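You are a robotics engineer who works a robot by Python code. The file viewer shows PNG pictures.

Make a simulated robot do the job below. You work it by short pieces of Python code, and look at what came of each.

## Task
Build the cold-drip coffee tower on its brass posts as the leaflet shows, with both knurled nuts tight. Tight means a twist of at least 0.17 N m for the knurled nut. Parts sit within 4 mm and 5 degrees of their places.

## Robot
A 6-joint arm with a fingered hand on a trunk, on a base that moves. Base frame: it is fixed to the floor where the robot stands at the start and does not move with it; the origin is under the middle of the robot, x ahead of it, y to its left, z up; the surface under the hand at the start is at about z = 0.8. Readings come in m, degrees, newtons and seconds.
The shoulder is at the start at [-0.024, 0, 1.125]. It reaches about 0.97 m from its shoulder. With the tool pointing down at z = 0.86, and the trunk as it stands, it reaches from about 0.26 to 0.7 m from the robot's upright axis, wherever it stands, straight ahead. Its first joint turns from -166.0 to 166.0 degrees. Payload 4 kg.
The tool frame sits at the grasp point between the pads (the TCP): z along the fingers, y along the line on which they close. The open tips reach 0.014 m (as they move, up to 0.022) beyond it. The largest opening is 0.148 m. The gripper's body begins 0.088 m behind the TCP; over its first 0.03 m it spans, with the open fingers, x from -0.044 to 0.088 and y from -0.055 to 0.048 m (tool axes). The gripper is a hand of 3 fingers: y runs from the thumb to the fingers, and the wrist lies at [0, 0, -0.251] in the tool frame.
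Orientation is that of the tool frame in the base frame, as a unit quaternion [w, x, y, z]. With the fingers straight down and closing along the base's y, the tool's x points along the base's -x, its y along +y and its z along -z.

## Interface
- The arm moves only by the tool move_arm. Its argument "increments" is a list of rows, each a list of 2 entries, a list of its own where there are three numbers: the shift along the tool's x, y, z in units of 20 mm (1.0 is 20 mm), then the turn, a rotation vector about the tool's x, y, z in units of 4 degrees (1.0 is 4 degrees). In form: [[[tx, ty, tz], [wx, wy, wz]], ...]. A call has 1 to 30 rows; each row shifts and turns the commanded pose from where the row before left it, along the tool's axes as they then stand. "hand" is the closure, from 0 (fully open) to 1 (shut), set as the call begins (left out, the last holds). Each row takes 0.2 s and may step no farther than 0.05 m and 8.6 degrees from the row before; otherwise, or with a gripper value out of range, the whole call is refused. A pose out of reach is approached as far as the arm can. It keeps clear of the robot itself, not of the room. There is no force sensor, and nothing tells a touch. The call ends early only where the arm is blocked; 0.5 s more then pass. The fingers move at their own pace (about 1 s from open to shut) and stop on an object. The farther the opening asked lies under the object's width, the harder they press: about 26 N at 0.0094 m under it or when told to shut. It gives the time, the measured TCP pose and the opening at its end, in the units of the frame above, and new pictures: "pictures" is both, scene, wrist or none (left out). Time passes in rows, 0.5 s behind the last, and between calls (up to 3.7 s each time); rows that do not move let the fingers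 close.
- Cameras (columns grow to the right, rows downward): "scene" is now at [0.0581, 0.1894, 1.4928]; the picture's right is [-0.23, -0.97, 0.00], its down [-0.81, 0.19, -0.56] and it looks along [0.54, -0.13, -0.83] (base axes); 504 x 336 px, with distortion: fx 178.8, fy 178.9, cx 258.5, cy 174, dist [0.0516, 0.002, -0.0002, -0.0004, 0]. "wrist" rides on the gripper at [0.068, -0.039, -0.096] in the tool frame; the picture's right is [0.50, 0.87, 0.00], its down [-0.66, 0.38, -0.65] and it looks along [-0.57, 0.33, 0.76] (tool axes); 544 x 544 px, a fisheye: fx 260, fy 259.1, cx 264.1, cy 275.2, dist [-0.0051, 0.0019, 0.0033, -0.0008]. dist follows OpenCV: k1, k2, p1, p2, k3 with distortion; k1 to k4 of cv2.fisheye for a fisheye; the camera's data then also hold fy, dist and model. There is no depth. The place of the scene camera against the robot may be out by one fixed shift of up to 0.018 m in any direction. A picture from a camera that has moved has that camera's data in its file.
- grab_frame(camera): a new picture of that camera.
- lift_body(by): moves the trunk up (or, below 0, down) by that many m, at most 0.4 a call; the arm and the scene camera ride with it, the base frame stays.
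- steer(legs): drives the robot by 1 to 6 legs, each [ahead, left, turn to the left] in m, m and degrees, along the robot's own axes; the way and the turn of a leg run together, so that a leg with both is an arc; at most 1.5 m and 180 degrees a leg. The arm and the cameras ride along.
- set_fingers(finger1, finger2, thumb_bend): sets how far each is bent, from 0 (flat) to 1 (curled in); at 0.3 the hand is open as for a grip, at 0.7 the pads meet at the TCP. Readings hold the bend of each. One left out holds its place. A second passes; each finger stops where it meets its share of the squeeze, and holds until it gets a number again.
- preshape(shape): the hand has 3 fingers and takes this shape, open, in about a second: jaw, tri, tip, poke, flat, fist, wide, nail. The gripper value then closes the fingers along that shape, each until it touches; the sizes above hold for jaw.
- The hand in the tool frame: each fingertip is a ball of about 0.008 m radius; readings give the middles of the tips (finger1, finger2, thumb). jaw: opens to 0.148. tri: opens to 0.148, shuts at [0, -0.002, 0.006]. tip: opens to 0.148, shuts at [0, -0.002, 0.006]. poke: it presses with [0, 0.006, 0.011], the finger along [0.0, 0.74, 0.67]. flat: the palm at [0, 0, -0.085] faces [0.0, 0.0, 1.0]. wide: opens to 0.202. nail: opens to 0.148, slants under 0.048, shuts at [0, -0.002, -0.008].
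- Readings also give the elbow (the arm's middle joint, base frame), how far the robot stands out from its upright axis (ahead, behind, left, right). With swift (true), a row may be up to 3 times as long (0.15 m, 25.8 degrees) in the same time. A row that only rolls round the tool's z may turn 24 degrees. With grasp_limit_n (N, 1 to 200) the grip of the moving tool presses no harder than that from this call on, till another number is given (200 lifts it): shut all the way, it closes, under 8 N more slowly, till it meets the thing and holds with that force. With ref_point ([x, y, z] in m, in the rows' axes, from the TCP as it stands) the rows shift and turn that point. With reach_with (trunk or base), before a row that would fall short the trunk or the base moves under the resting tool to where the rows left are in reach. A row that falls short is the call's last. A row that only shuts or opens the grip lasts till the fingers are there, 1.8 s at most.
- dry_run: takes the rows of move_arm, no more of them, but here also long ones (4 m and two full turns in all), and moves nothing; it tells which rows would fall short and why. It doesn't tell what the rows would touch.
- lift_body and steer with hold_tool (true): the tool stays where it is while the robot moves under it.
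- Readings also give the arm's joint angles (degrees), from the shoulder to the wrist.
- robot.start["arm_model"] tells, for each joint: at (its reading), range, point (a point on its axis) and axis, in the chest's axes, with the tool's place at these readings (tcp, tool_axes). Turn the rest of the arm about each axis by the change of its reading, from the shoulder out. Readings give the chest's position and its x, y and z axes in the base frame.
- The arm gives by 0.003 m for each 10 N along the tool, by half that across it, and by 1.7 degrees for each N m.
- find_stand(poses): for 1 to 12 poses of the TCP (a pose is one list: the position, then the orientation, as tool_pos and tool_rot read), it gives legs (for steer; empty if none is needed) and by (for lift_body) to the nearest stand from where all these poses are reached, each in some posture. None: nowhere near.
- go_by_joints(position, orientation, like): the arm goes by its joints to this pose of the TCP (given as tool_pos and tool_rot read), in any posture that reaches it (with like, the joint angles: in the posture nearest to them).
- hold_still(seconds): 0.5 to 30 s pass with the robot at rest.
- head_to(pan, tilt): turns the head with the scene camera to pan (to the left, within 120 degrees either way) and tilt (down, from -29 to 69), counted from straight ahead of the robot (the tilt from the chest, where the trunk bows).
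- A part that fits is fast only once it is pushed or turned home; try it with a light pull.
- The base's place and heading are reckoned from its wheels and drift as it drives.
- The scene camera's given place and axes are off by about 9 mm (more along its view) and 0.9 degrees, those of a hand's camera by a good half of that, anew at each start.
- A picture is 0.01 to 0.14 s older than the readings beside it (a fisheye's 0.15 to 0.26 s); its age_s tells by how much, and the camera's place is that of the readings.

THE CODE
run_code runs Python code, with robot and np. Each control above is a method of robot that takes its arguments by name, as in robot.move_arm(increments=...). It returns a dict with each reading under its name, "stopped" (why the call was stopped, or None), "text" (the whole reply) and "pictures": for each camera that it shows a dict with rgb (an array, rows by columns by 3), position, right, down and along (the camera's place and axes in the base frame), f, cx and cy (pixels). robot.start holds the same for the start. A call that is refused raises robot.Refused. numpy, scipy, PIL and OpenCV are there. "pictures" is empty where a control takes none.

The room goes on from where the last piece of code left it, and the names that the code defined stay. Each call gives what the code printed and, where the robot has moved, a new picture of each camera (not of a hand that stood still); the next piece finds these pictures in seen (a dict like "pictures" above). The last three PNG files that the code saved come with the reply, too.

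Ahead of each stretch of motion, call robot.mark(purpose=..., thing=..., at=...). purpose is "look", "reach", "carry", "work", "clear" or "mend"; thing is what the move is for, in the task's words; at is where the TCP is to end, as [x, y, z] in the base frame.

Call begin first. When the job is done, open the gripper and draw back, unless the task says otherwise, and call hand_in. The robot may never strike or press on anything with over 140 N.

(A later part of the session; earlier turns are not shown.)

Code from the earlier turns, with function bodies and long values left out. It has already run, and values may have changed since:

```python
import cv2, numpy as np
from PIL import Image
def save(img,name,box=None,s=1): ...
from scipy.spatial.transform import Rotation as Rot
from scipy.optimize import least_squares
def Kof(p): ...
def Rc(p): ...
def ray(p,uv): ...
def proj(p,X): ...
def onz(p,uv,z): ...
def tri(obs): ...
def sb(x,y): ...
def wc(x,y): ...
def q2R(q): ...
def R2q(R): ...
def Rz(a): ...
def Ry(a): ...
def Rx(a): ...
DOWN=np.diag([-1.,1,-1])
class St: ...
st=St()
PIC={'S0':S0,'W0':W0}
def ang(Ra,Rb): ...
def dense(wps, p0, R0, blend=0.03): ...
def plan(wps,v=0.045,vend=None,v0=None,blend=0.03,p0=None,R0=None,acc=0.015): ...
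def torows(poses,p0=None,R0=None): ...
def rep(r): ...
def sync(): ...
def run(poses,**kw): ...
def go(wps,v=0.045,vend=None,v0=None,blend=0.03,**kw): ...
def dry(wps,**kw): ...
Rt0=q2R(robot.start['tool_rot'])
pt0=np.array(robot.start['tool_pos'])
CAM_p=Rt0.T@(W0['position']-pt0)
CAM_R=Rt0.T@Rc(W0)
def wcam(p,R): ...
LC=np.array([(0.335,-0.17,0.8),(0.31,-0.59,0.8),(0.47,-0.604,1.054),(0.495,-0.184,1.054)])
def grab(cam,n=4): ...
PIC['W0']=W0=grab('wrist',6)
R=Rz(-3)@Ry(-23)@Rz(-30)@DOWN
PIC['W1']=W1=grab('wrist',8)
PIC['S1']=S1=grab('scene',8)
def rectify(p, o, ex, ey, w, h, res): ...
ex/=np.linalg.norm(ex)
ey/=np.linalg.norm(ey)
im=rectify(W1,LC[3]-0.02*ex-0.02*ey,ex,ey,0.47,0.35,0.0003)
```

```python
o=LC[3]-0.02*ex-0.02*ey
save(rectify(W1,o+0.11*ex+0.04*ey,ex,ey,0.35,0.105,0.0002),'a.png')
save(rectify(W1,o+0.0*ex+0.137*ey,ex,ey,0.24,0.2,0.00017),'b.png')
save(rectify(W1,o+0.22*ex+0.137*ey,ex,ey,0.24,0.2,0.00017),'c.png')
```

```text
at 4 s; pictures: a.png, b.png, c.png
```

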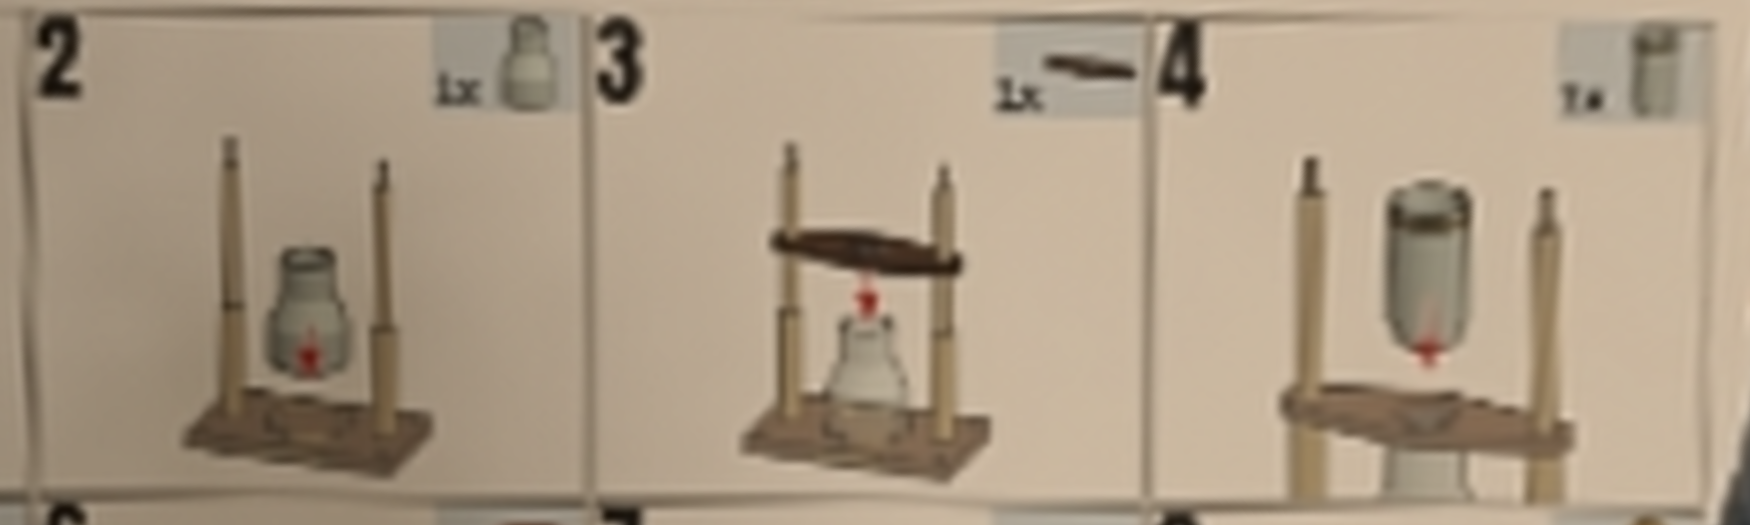

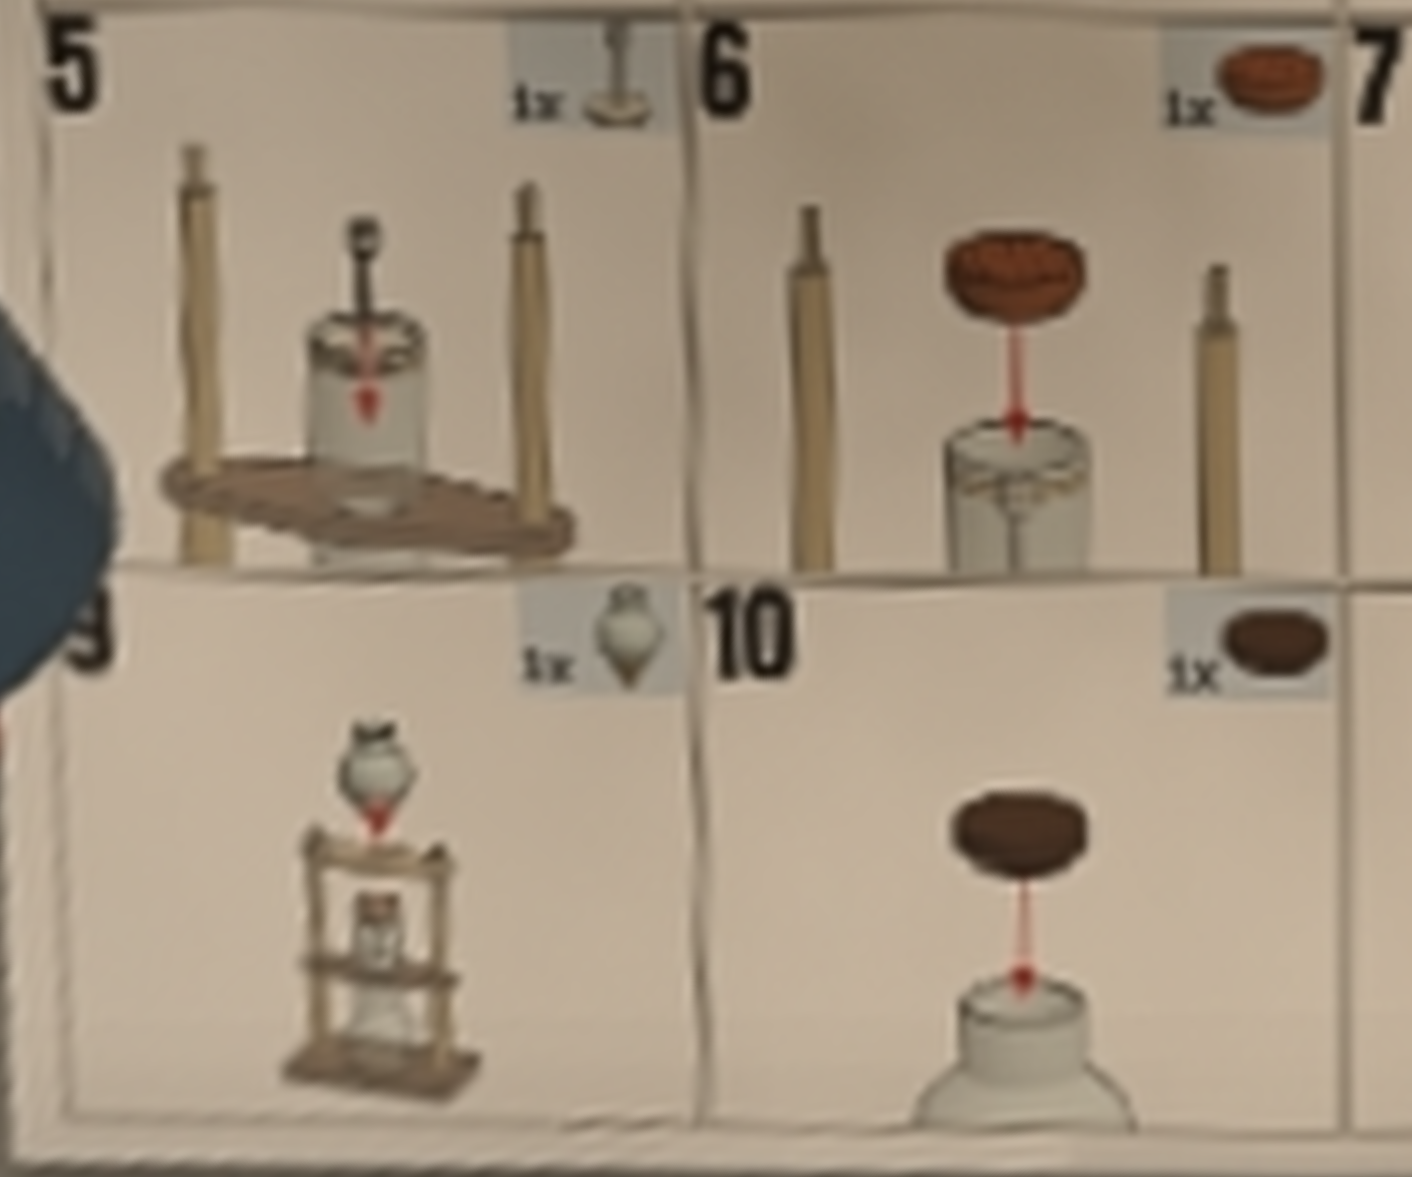

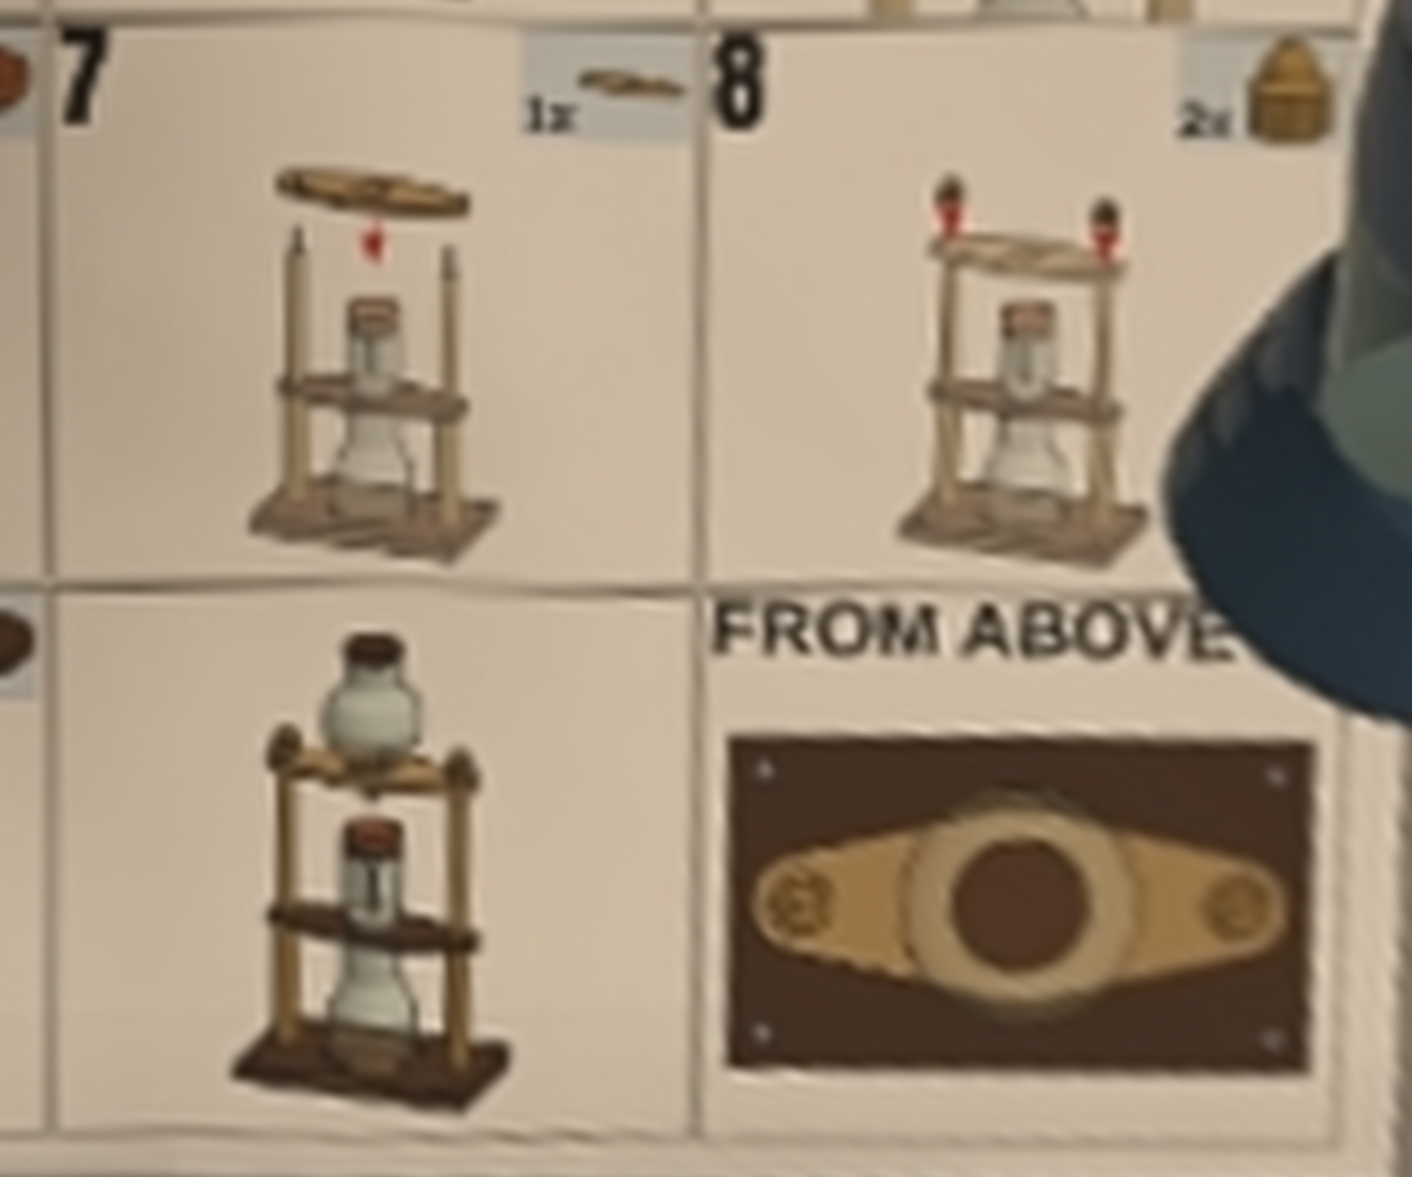

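```python
print(st.r['text'])
print('wheels',onz(W0,(228,20),0.05),onz(W0,(280,40),0.05),onz(S1,(272,290),0.05),onz(S1,(305,275),0.05))
print('wall',[onz(S1,uv,0) for uv in [(2,290),(70,252),(138,213)]])
print('mat',[onz(S1,uv,0) for uv in [(183,250),(220,333),(319,243)]])
save(S1['rgb'],'a.png',None,3)
save(W0['rgb'],'b.png',(130,0,420,170),5)
save(W1['rgb'],'c.png',None,2.5)
```

```text
time_s: 3.6
tool_pos: [0.2722, -0.3658, 1.056]
tool_rot: [0.195, 0.277, 0.94, 0.047]
gripper_width: 0.148
shape: jaw
bend: [0.3, 0.3, 0.3]
fingertips: [[0.0709, 0.0408, 0.0063], [-0.0708, 0.041, 0.0063], [-0.0007, -0.0821, 0.0056]]
joint angles: [64.2, 9.7, 0.0, 117.2, 39.8, 44.8, -148.0]
elbow: [0.0661, -0.0943, 1.4784]
joints allow a turn about the tool's z of: [320.0, -20.0]
trunk travel left (down, up): [-0.275, 0.042]
robot x, y, heading: [0.0027, -0.0003, -0.0]
stands out: [0.36, 0.278, 0.348, 0.446]
chest position: [-0.053, 0.0004, 1.1302]
chest axes: [[0.9912, 0.0, -0.1322], [0.0, 1.0, -0.0001], [0.1322, 0.0001, 0.9912]]
head pan, tilt: [-13.5, 56.0]
wheels [-0.0191 -0.1577  0.05  ] [-0.0367  0.0898  0.05  ] [0.0757 0.0923 0.05  ] [ 0.1055 -0.1547  0.05  ]
wall [array([0.5415, 1.7863, 0.    ]), array([0.6843, 1.477 , 0.    ]), array([0.8856, 1.0547, 0.    ])]
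mat [array([0.4853, 0.6859, 0.    ]), array([-0.0523,  0.4585,  0.    ]), array([ 0.2855, -0.3575,  0.    ])]
at 4 s; pictures: a.png, b.png, c.png
```

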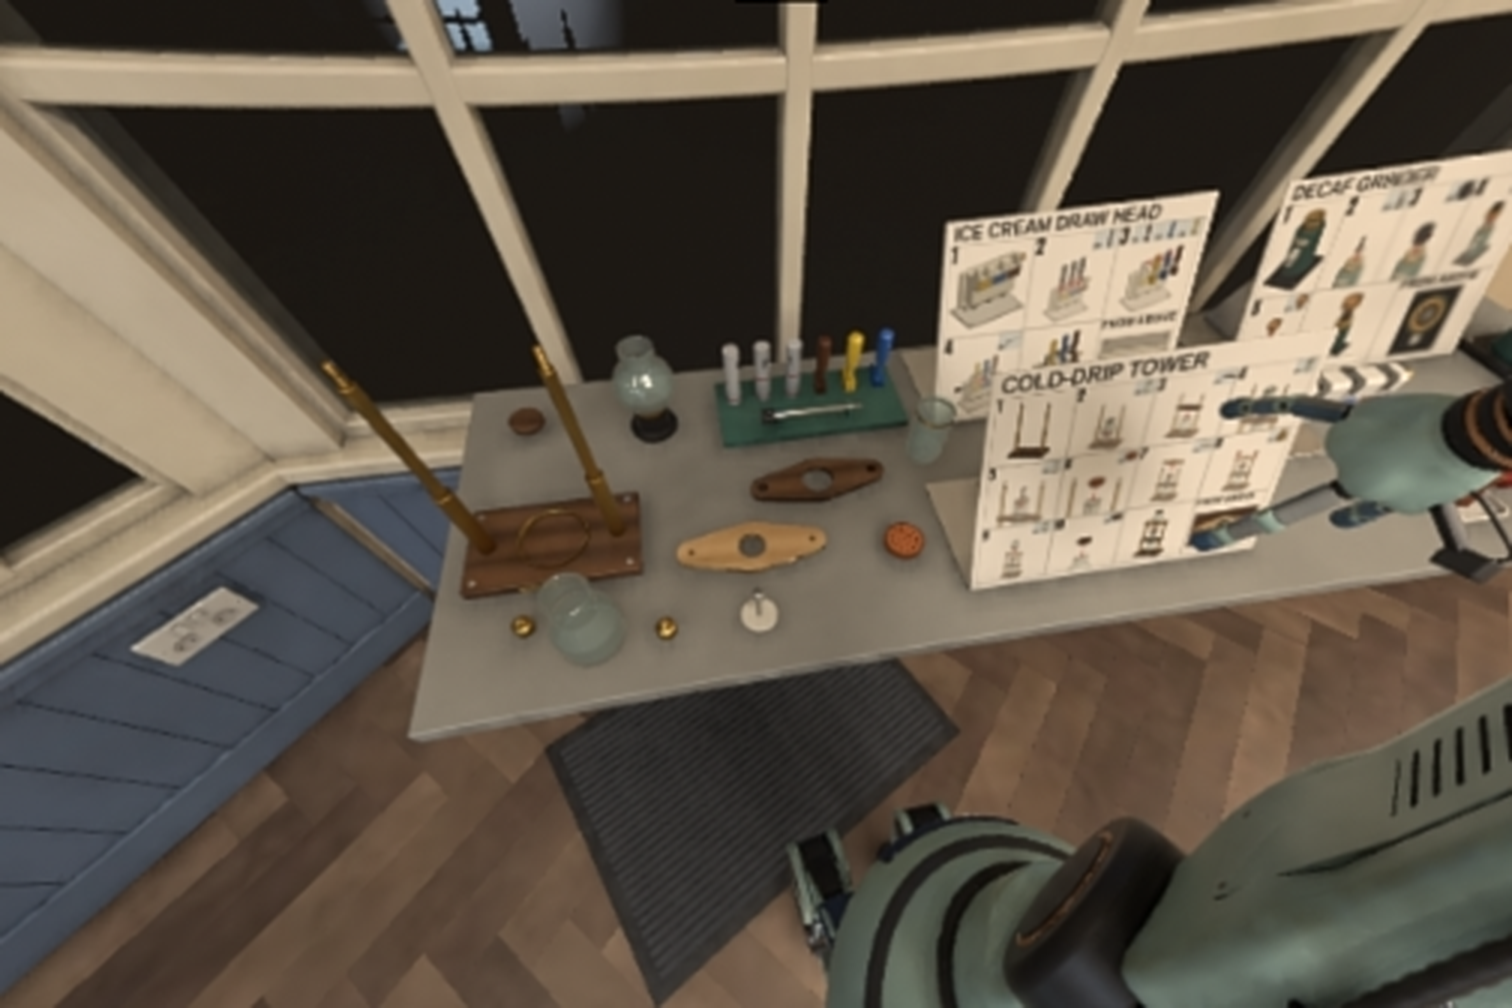

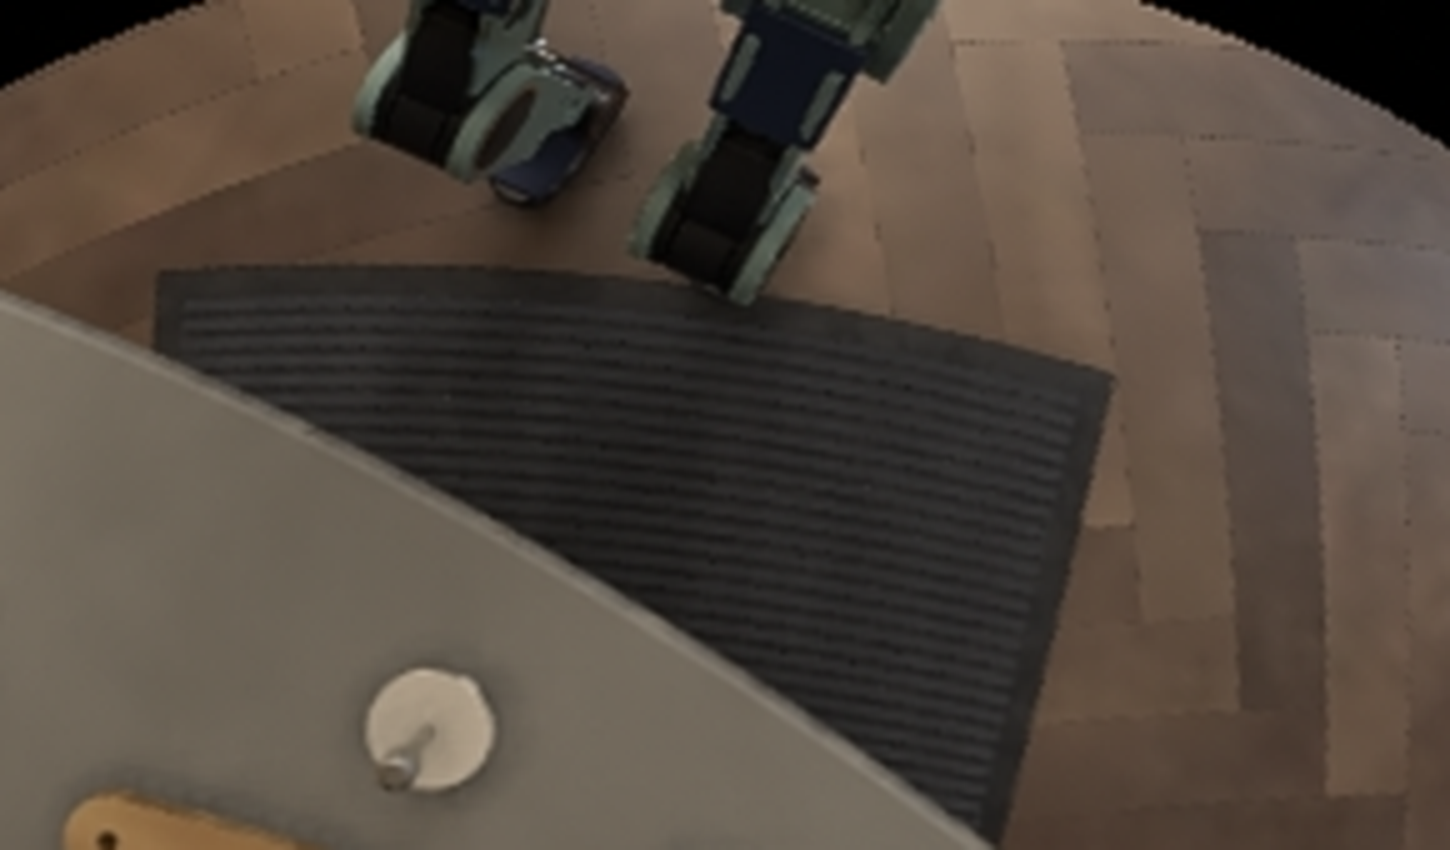

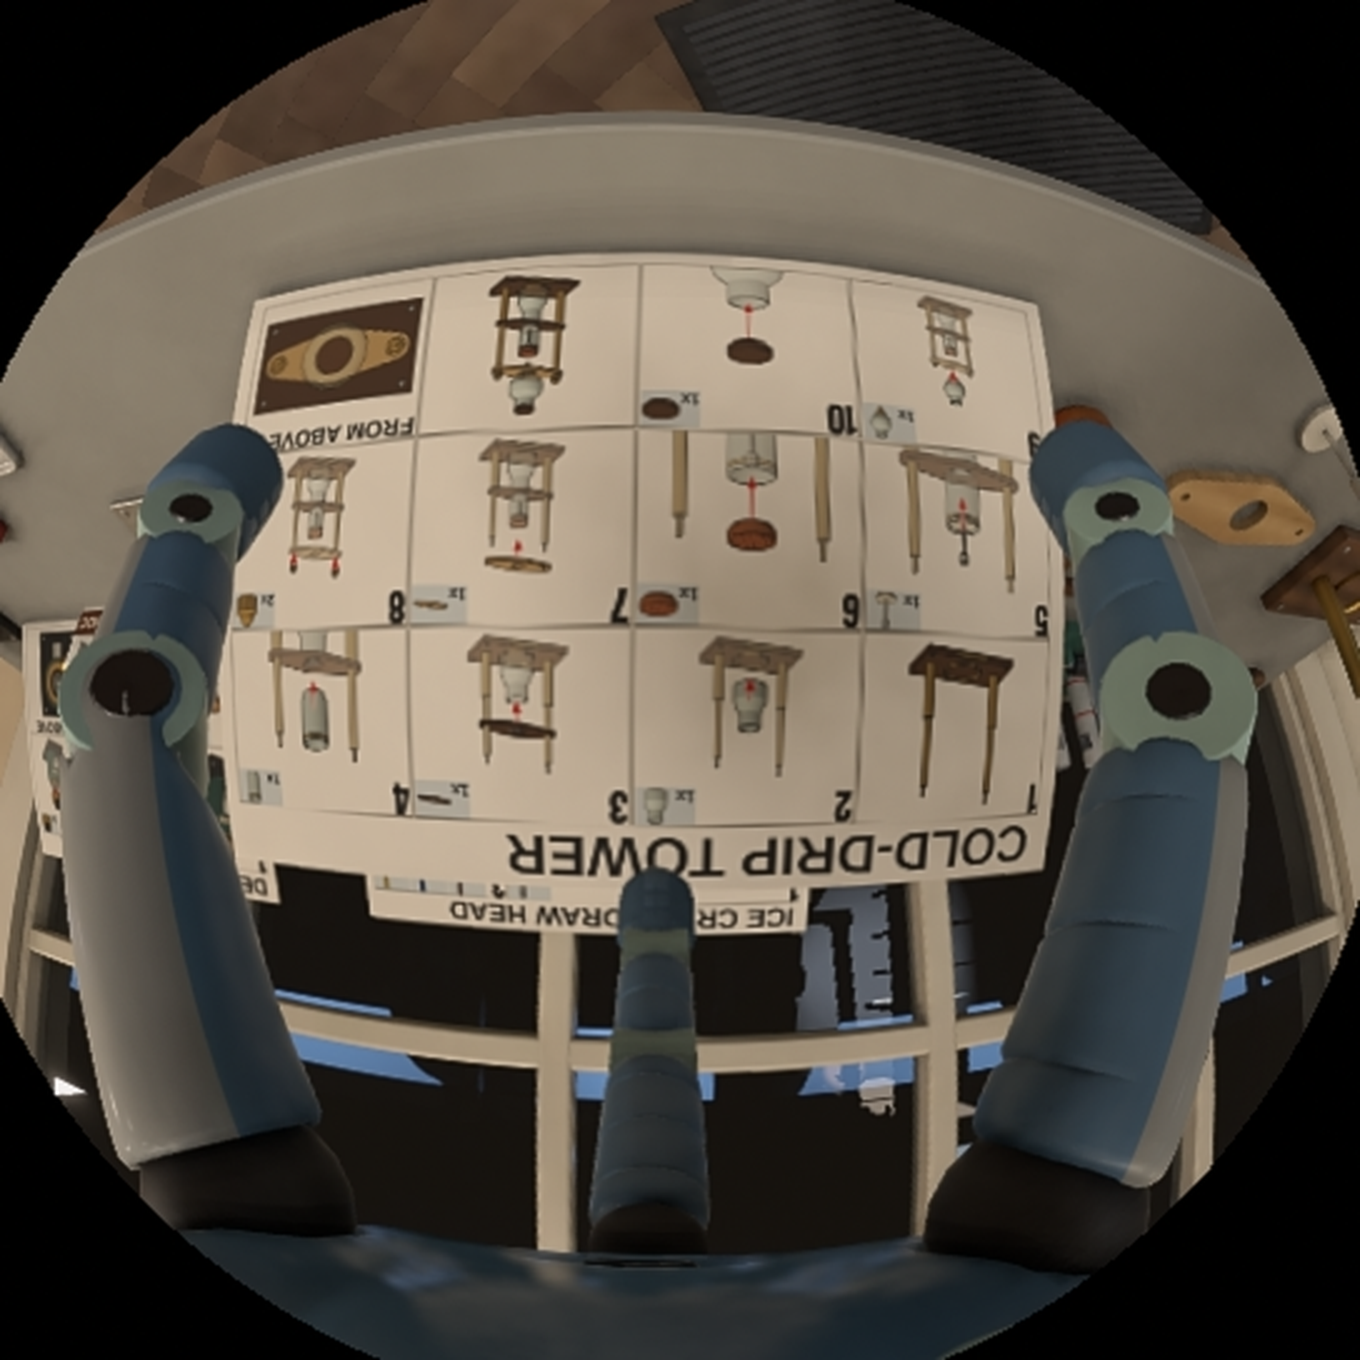

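```python
AM=robot.start['arm_model']
Aat=np.array(AM['at']);Apt=np.array(AM['point']);Aax=np.array(AM['axis']);Arng=np.array(AM['range'])
Atcp=np.array(AM['tcp']);AR=np.array(AM['tool_axes']).T
def chest(r=None):
    r=r or st.r
    return np.array(r['chest position']),np.array(r['chest axes']).T
def fk(q,ch=None):
    cp,cR=ch or chest()
    R=np.eye(3);t=np.zeros(3);pts=[]
    for i in range(7):
        pts.append(R@Apt[i]+t)
        if i==2: continue
        Q=Rot.from_rotvec(Aax[i]/np.linalg.norm(Aax[i])*np.radians(q[i]-Aat[i])).as_matrix()
        t=R@(Apt[i]-Q@Apt[i])+t; R=R@Q
    return cp+cR@(R@Atcp+t),cR@R@AR,np.array([cp+cR@x for x in pts])
def ik(p,R,q0=None,ch=None):
    q0=np.array(q0 if q0 is not None else [0,20,0,80,0,70,0],float); idx=[0,1,3,4,5,6]
    def f(x):
        q=np.zeros(7);q[idx]=x;a,B,_=fk(q,ch)
        return np.r_[(a-p)*1000,np.degrees(Rot.from_matrix(B@R.T).as_rotvec())*3]
    lo,hi=Arng[idx,0].copy(),Arng[idx,1].copy(); lo[5]=-720;hi[5]=720
    s=least_squares(f,np.clip(q0[idx],lo+.1,hi-.1),bounds=(lo,hi))
    q=np.zeros(7);q[idx]=s.x
    return q,np.linalg.norm(s.fun)
a,B,pts=fk(st.r['joint angles']); print(a,st.r['tool_pos'],ang(B,q2R(st.r['tool_rot'])),pts)
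def chest_at(x,y,h,dz=0):
    cp,cR=chest(robot.start); return np.array([x,y,dz])+Rz(h)@(cp-np.array([0.0027,0,0])),Rz(h)@cR
def TD(psi): return Rz(psi-90)@DOWN   # psi=0: tool y along +x (thumb toward the robot)
print(TD(0))
T={'carafe':(0.40,0.355,0.9),'carafe_set':(0.57,0.415,0.92),'dark':(0.575,-0.02,0.81),'top':(0.57,0.415,1.16),'tube':(0.6,-0.2,0.88),'filter':(0.36,0.135,0.86),'nutR':(0.365,0.26,0.81),'nutLpost':(0.572,0.51,1.17),'globe':(0.79,0.245,0.93),'globe_set':(0.57,0.415,1.30)}
for b in [(0.07,0.2,0),(0.1,0.2,0),(0.08,0.14,0),(0.12,0.25,0)]:
    print(b)
    for k,p in T.items():
        q,e=ik(np.array(p),TD(0),ch=chest_at(*b)); print('  ',k,q.round(),round(e,1))
```

```text
[ 0.2724 -0.3652  1.0569] [0.2722, -0.3658, 1.056] 0.1705549137076622 [[-0.0454  0.0004  0.9602]
 [-0.0233  0.0004  1.1262]
 [-0.0005 -0.0167  1.2349]
 [ 0.0681 -0.0901  1.4799]
 [ 0.1112 -0.1903  1.4378]
 [ 0.1737 -0.3596  1.2872]
 [ 0.2013 -0.3611  1.2229]]
[[-0.  1.  0.]
 [ 1.  0.  0.]
 [ 0.  0. -1.]]
(0.07, 0.2, 0)
   carafe [-24.  20.   0. 127.  -7.  26.  30.] 0.0
   carafe_set [-23.  36.   0.  88.  -4.  48.  25.] 0.0
   dark [ 22.  48.   0.  86.   5.  39. -26.] 0.0
   top [-24.  23.   0.  69.  -3.  80.  24.] 0.0
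   tube [ 36.  60.   0.  50.   5.  65. -38.] 0.0
   filter [ 12.  21.   0. 139.   7.  13. -18.] 0.0
   nutR [-10.  30.   0. 137. -14.   5.  25.] 0.0
   nutLpost [-33.  33.   0.  53.  -4.  88.  32.] 0.0
   globe [-3. 72.  0. 12. -0. 84.  3.] 14.4
   globe_set [-25.  29.   0.  35.  -3. 108.  24.] 0.0
(0.1, 0.2, 0)
   carafe [-26.  17.   0. 132.  -8.  24.  33.] 0.0
   carafe_set [-24.  33.   0.  95.  -4.  45.  27.] 0.0
   dark [ 24.  46.   0.  93.   5.  35. -28.] 0.0
   top [-25.  18.   0.  77.  -3.  78.  26.] 0.0
   tube [ 38.  55.   0.  60.   5.  59. -40.] 0.0
   filter [ 13.  19.   0. 144.  10.  10. -23.] 0.0
   nutR [-11.  29.   0. 143. -52.   2.  64.] 0.0
   nutLpost [-34.  27.   0.  62.  -4.  84.  34.] 0.0
   globe [-4. 66.  0. 25. -0. 82.  4.] 0.0
   globe_set [-26.  22.   0.  49.  -3. 103.  25.] 0.0
(0.08, 0.14, 0)
   carafe [-32.  22.   0. 124.  -9.  28.  40.] 0.0
   carafe_set [-29.  39.   0.  84.  -5.  51.  31.] 0.0
   dark [ 17.  45.   0.  93.   4.  34. -20.] 0.0
   top [-30.  27.   0.  64.  -4.  83.  30.] 0.0
   tube [ 32.  51.   0.  67.   5.  56. -35.] 0.0
   filter [  1.  19.   0. 142.   1.  11.  -2.] 0.0
   nutR [-21.  30.   0. 136. -23.   7.  44.] 0.0
   nutLpost [-38.  39.   0.  41.  -5.  94.  37.] 0.0
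   globe [-8. 72.  0. 12. -1. 85.  8.] 12.2
   globe_set [-31.  37.   0.  21.  -4. 115.  29.] 0.5
(0.12, 0.25, 0)
   carafe [-19.  14.   0. 139.  -7.  20.  26.] 0.0
   carafe_set [-19.  29.   0. 104.  -4.  41.  22.] 0.0
   dark [ 29.  46.   0.  92.   6.  35. -34.] 0.0
   top [-21.  12.   0.  86.  -3.  75.  21.] 0.0
   tube [ 42.  58.   0.  53.   6.  63. -44.] 0.0
   filter [ 23.  19.   0. 145.  19.   9. -42.] 0.0
   nutR [ -2.  28.   0. 147.   6.  -3.  -4.] 0.0
   nutLpost [-31.  19.   0.  75.  -4.  80.  31.] 0.0
   globe [ 0. 57.  0. 43.  0. 72. -0.] 0.0
   globe_set [-22.  13.   0.  61.  -3.  98.  21.] 0.0
at 4 s; pictures: none, as the robot has not moved
```

```python
robot.mark(purpose='reach',thing='carafe',at=[0.40,0.355,0.90])
r=robot.steer(legs=[[0.05,0.16,0]]); st.r=r; sync(); print(r['text'])
dry([((0.40,-0.03,1.08),TD(35))])
```

```text
time_s: 6.0
tool_pos: [0.3209, -0.2061, 1.0552]
tool_rot: [0.195, 0.28, 0.939, 0.046]
gripper_width: 0.148
shape: jaw
bend: [0.3, 0.3, 0.3]
fingertips: [[0.0709, 0.0408, 0.0063], [-0.0708, 0.041, 0.0063], [-0.0007, -0.0821, 0.0056]]
joint angles: [64.1, 9.7, 0.0, 117.3, 39.7, 44.8, -147.9]
elbow: [0.1161, 0.0677, 1.4801]
trunk travel left (down, up): [-0.275, 0.042]
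robot x, y, heading: [0.0469, 0.1621, -0.3]
stands out: [0.36, 0.278, 0.349, 0.445]
chest position: [-0.0046, 0.1598, 1.1297]
chest axes: [[0.9912, -0.0033, -0.1323], [0.0033, 1.0, -0.0004], [0.1323, 0.0, 0.9912]]
head pan, tilt: [-13.5, 56.0]
6 every row is in reach
fingertips at the last pose, as now bent (base frame): [[0.391, 0.051, 1.074], [0.473, -0.065, 1.075], [0.332, -0.077, 1.074]]
at 6 s; pictures: scene, wrist
```

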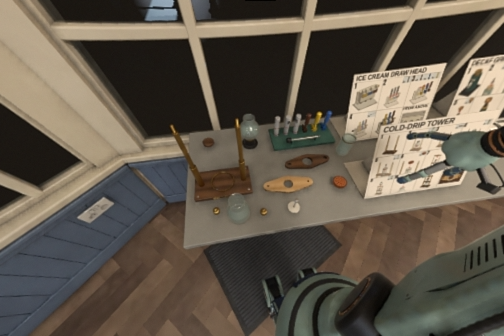

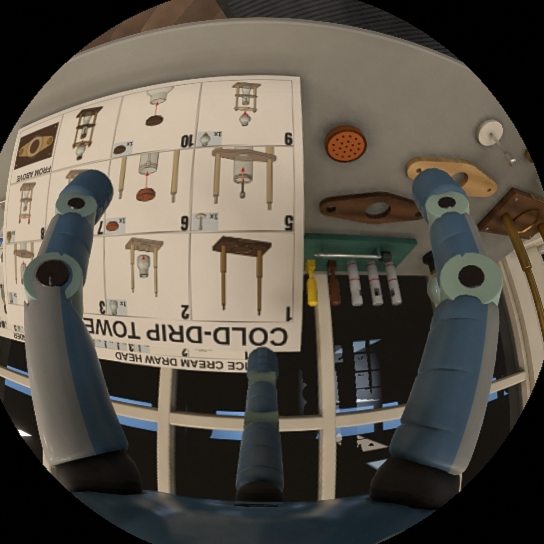

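```python
PIC['W2']=W2=grab('wrist',6); PIC['S2']=S2=grab('scene',6)
robot.mark(purpose='reach',thing='carafe',at=[0.40,0.355,0.90])
r=go([((0.41,0.06,1.03),TD(57))])
PIC['W3']=W3=grab('wrist',6)
save(W3['rgb'],'a.png',None,2.5); save(S2['rgb'],'b.png',(170,100,370,250),6)
print(r['text'])
```

```text
t=8.1 pos [0.4075 0.0614 1.03  ] err mm [-2.5  1.4  0. ] rot err [-0.5  -0.09  0.01] w 0.148 J [15.1, 4.4, 0.0, 120.4, 2.2, 47.8, -73.6] stopped None
time_s: 8.1
tool_pos: [0.4075, 0.0614, 1.03]
tool_rot: [0.002, 0.284, 0.959, -0.004]
gripper_width: 0.148
shape: jaw
bend: [0.3, 0.3, 0.3]
fingertips: [[0.0709, 0.0408, 0.0063], [-0.0708, 0.041, 0.0063], [-0.0007, -0.0821, 0.0056]]
joint angles: [15.1, 4.4, 0.0, 120.4, 2.2, 47.8, -73.6]
elbow: [0.1375, 0.1433, 1.4846]
joints allow a turn about the tool's z of: [240.0, -90.0]
trunk travel left (down, up): [-0.275, 0.042]
robot x, y, heading: [0.0469, 0.1624, -0.3]
stands out: [0.45, 0.278, 0.348, 0.26]
chest position: [-0.0047, 0.1595, 1.1297]
chest axes: [[0.9912, -0.0033, -0.1322], [0.0033, 1.0, 0.0], [0.1322, -0.0005, 0.9912]]
head pan, tilt: [-13.5, 56.0]
at 8 s; pictures: scene, wrist, a.png, b.png
```

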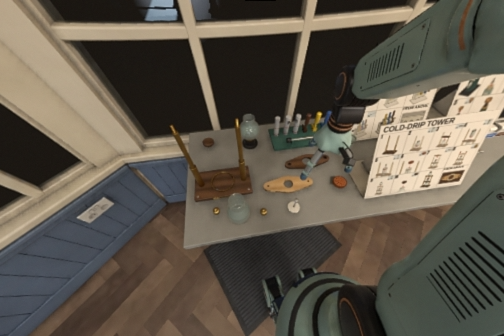

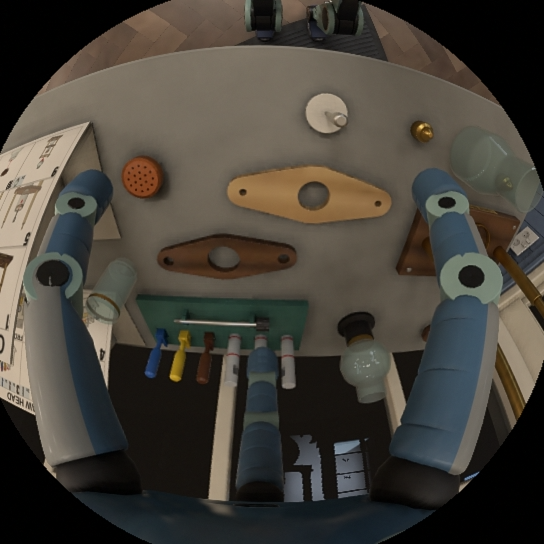

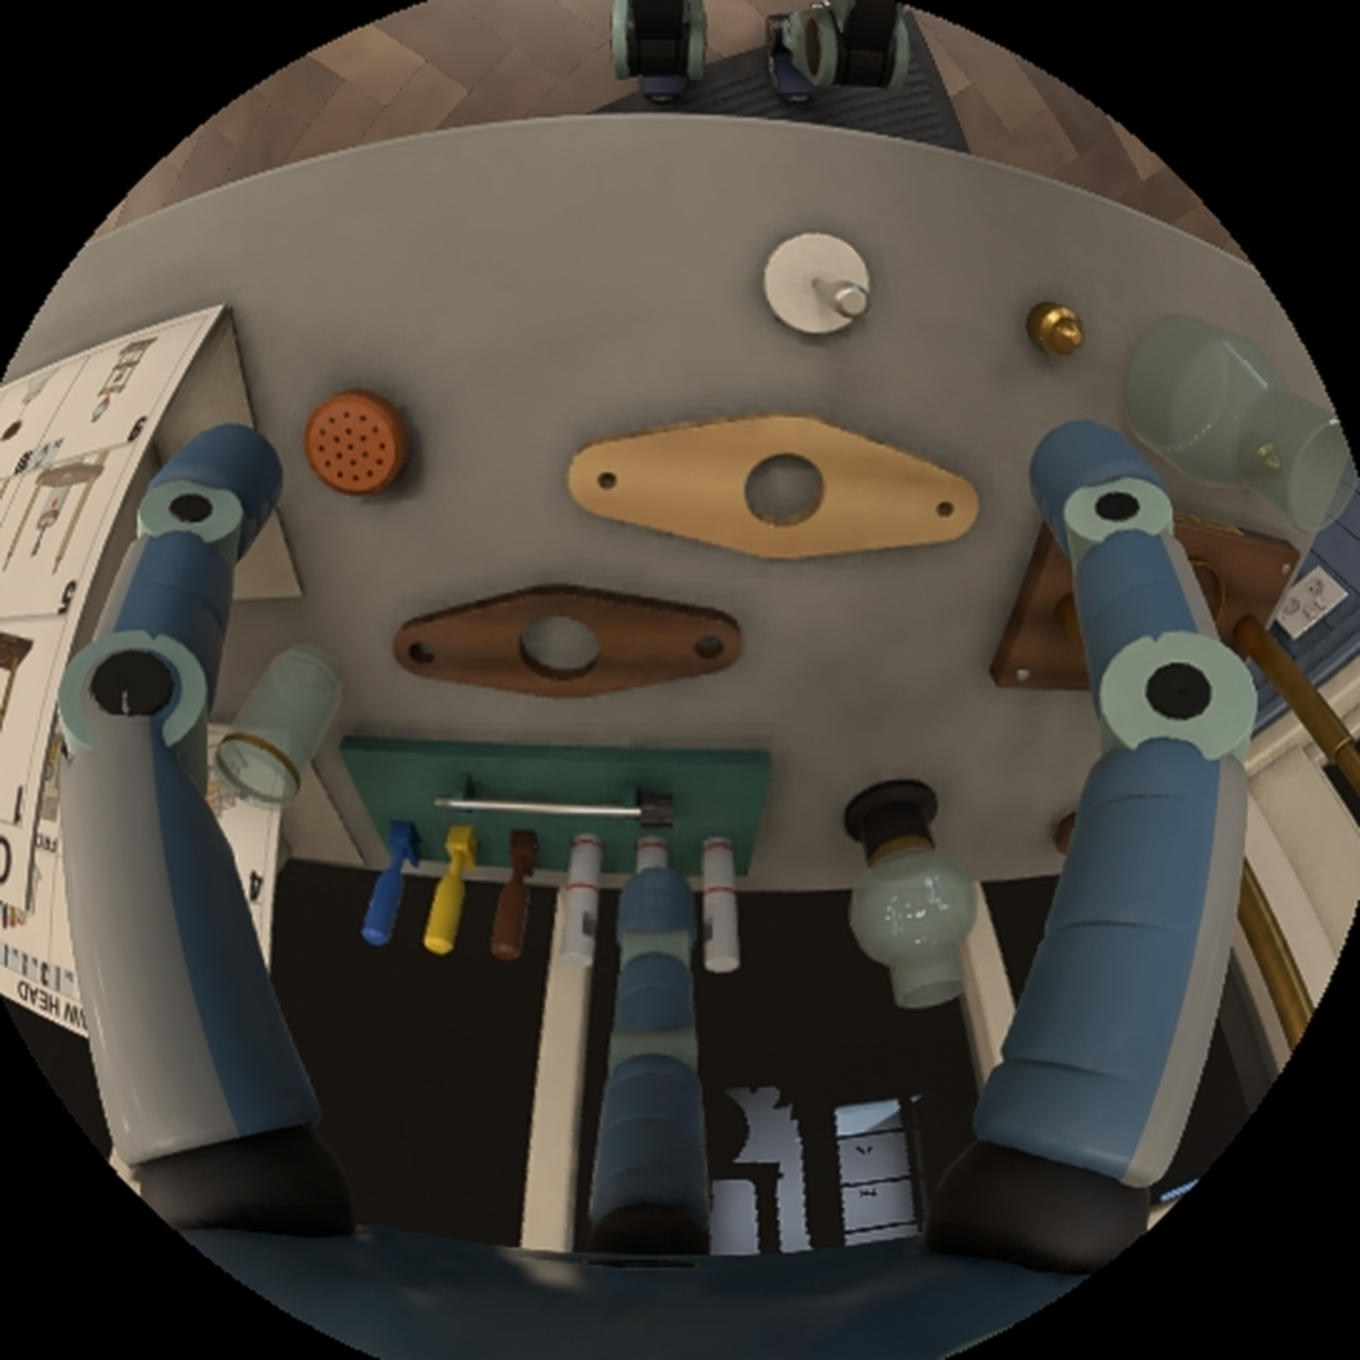

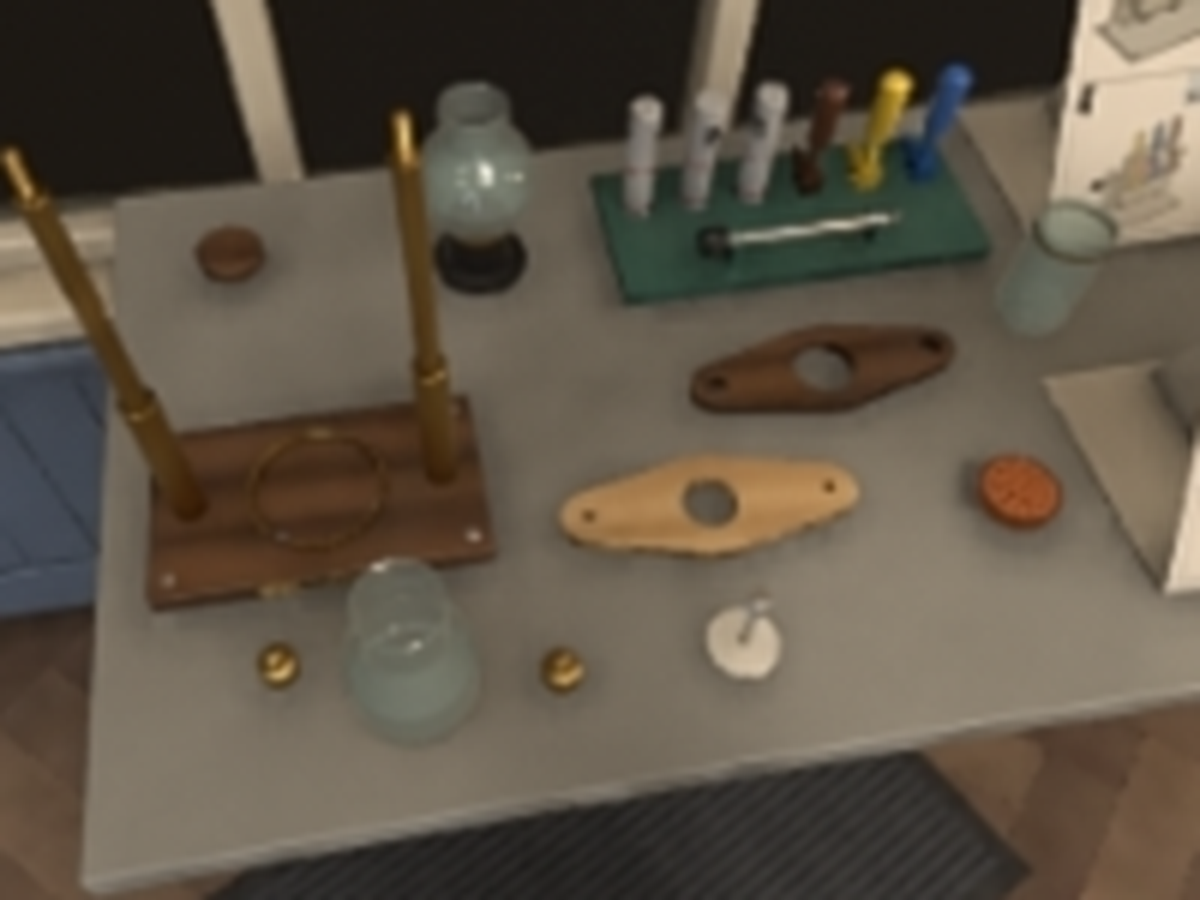

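```python
def w25(x,y): return ((x+.5)/2.5-.5,(y+.5)/2.5-.5)
def crop(box,s): return lambda x,y:(box[0]+(x+.5)/s-.5,box[1]+(y+.5)/s-.5)
s2=crop((170,100),6)
print(tri([(W3,w25(1322,474)),(S2,s2(398,606)),(W0,wc(940,528))]))
print(onz(W3,w25(1190,395),0.8),onz(S2,s2(413,675),0.8),onz(W0,wc(920,447),0.8))
r=go([((0.392,0.355,0.99),TD(57))])
PIC['W4']=W4=grab('wrist',6)
save(W4['rgb'],'a.png',None,2.5)
```

```text
(array([0.3846, 0.3565, 0.9289]), [array([-2.1,  1.1]), array([1.4, 0.9]), array([2.4, 2.8])])
[0.3874 0.381  0.8   ] [0.4001 0.362  0.8   ] [0.3875 0.3602 0.8   ]
t=10.3 pos [0.3905 0.3563 0.9884] err mm [-1.5  1.3 -1.6] rot err [-0.43 -0.23  0.01] w 0.148 J [-29.9, 11.6, 0.0, 119.2, -6.1, 42.8, -23.0] stopped None
at 10 s; pictures: scene, wrist, a.png
```

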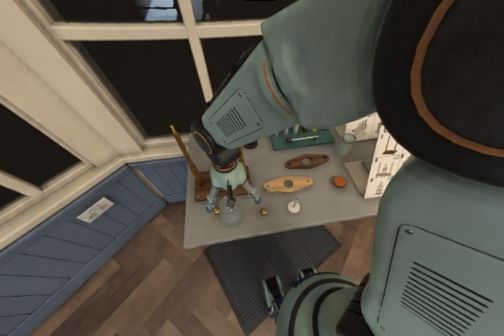

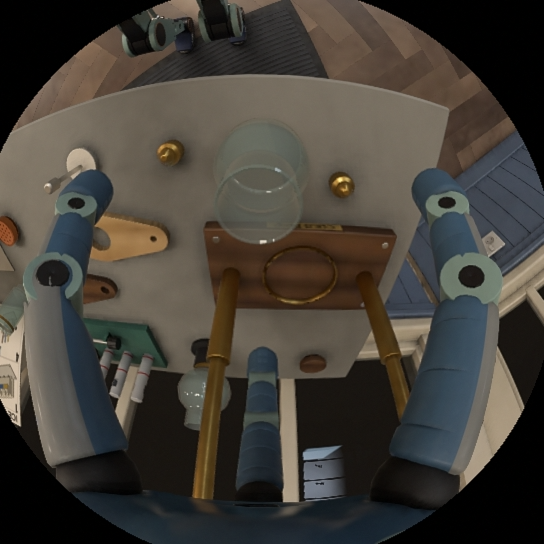

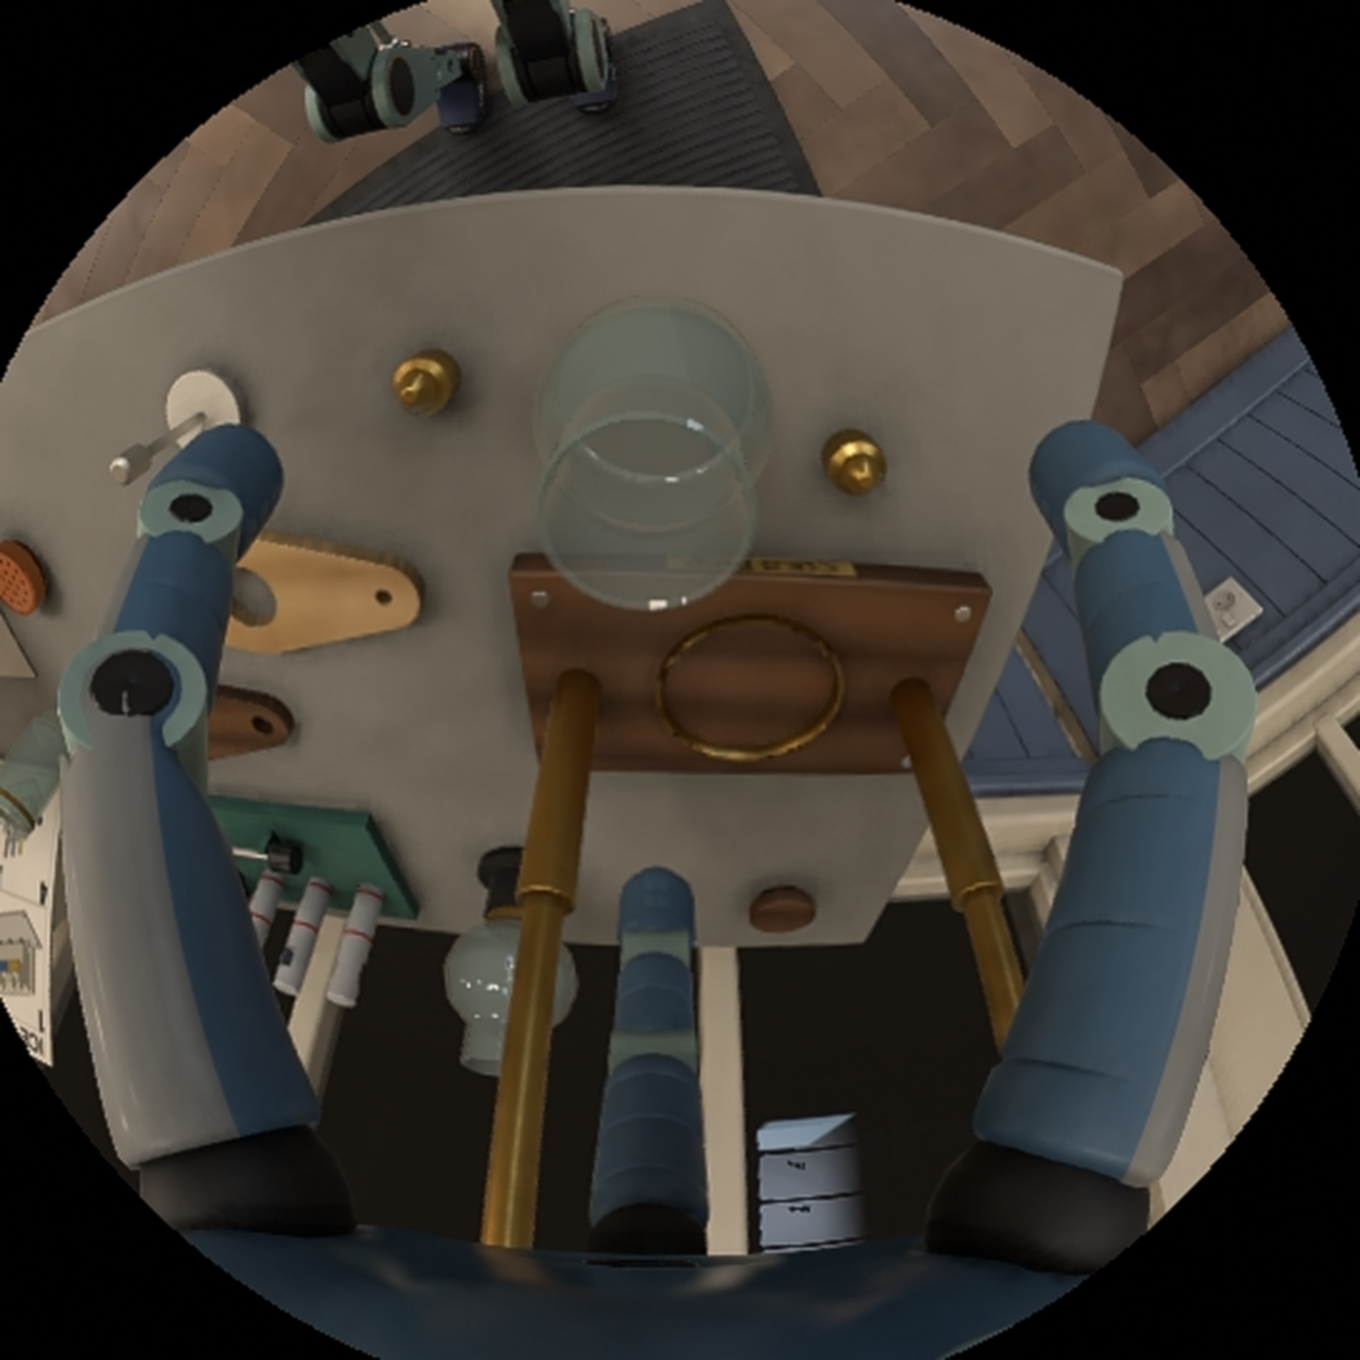

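```python
from PIL import ImageDraw
def montage(items,name,half=12,s=8,cols=7):
    n=len(items);W=2*half*s; im=Image.new('RGB',(cols*(W+4),((n+cols-1)//cols)*(W+4)))
    for i,(lab,p,uv) in enumerate(items):
        M=np.array([[1/s,0,uv[0]-(W/2-.5)/s],[0,1/s,uv[1]-(W/2-.5)/s]])
        c=cv2.warpAffine(p['rgb'],M,(W,W),flags=cv2.INTER_CUBIC|cv2.WARP_INVERSE_MAP)
        c=np.clip(c*(230/max(60,np.percentile(c,99))),0,255).astype(np.uint8)
        c=Image.fromarray(c);d=ImageDraw.Draw(c)
        d.line([(W/2-5,W/2),(W/2+5,W/2)],fill=(255,0,0));d.line([(W/2,W/2-5),(W/2,W/2+5)],fill=(255,0,0)); d.text((2,2),lab,fill=(0,255,255))
        im.paste(c,((i%cols)*(W+4),(i//cols)*(W+4)))
    im.save(name)
OBS={
'lL':{'W0':wc(674,448),'W3':w25(945,509),'W4':w25(384,597),'W1':w25(1299,523),'W2':(484.5,187)},
'lR':{'W0':wc(454,324),'W3':w25(607,480),'W1':w25(1186,497)},
'dL':{'W0':wc(472,474),'W3':w25(709,647),'W4':w25(261,724)},
'sFR':{'W0':wc(780,508),'W4':w25(540,599)},
'sFL':{'W0':wc(991,632),'W3':w25(1286,568),'W4':w25(963,613)},
'sBR':{'W0':wc(703,605),'W3':w25(1022,674)},
'sBL':{'W0':wc(908,710)},
'or':{'W0':wc(310,217),'W3':w25(352,443),'W2':(346,143)},
'ft':{'W0':wc(626,283),'W3':w25(851,300),'W4':w25(120,466),'W2':(513,161)},
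'tc':{'W0':wc(1180,497),'W4':w25(1123,273)},
'tb':{'W0':wc(783,855),'W4':w25(864,941)},
'lf':{'W0':wc(284,68),'W3':w25(227,305),'W1':w25(1037,304),'W2':(300,77)},
'g1':{'W0':wc(490,587),'W3':w25(771,753),'W4':w25(365,815),'W2':(417,240)},
'lf2':{'W0':wc(216,300),'W3':w25(302,597)},
}
montage([(k+' '+n,PIC[n],uv) for k in OBS for n,uv in OBS[k].items()],'a.png')
```

```text
at 10 s; pictures: a.png
```

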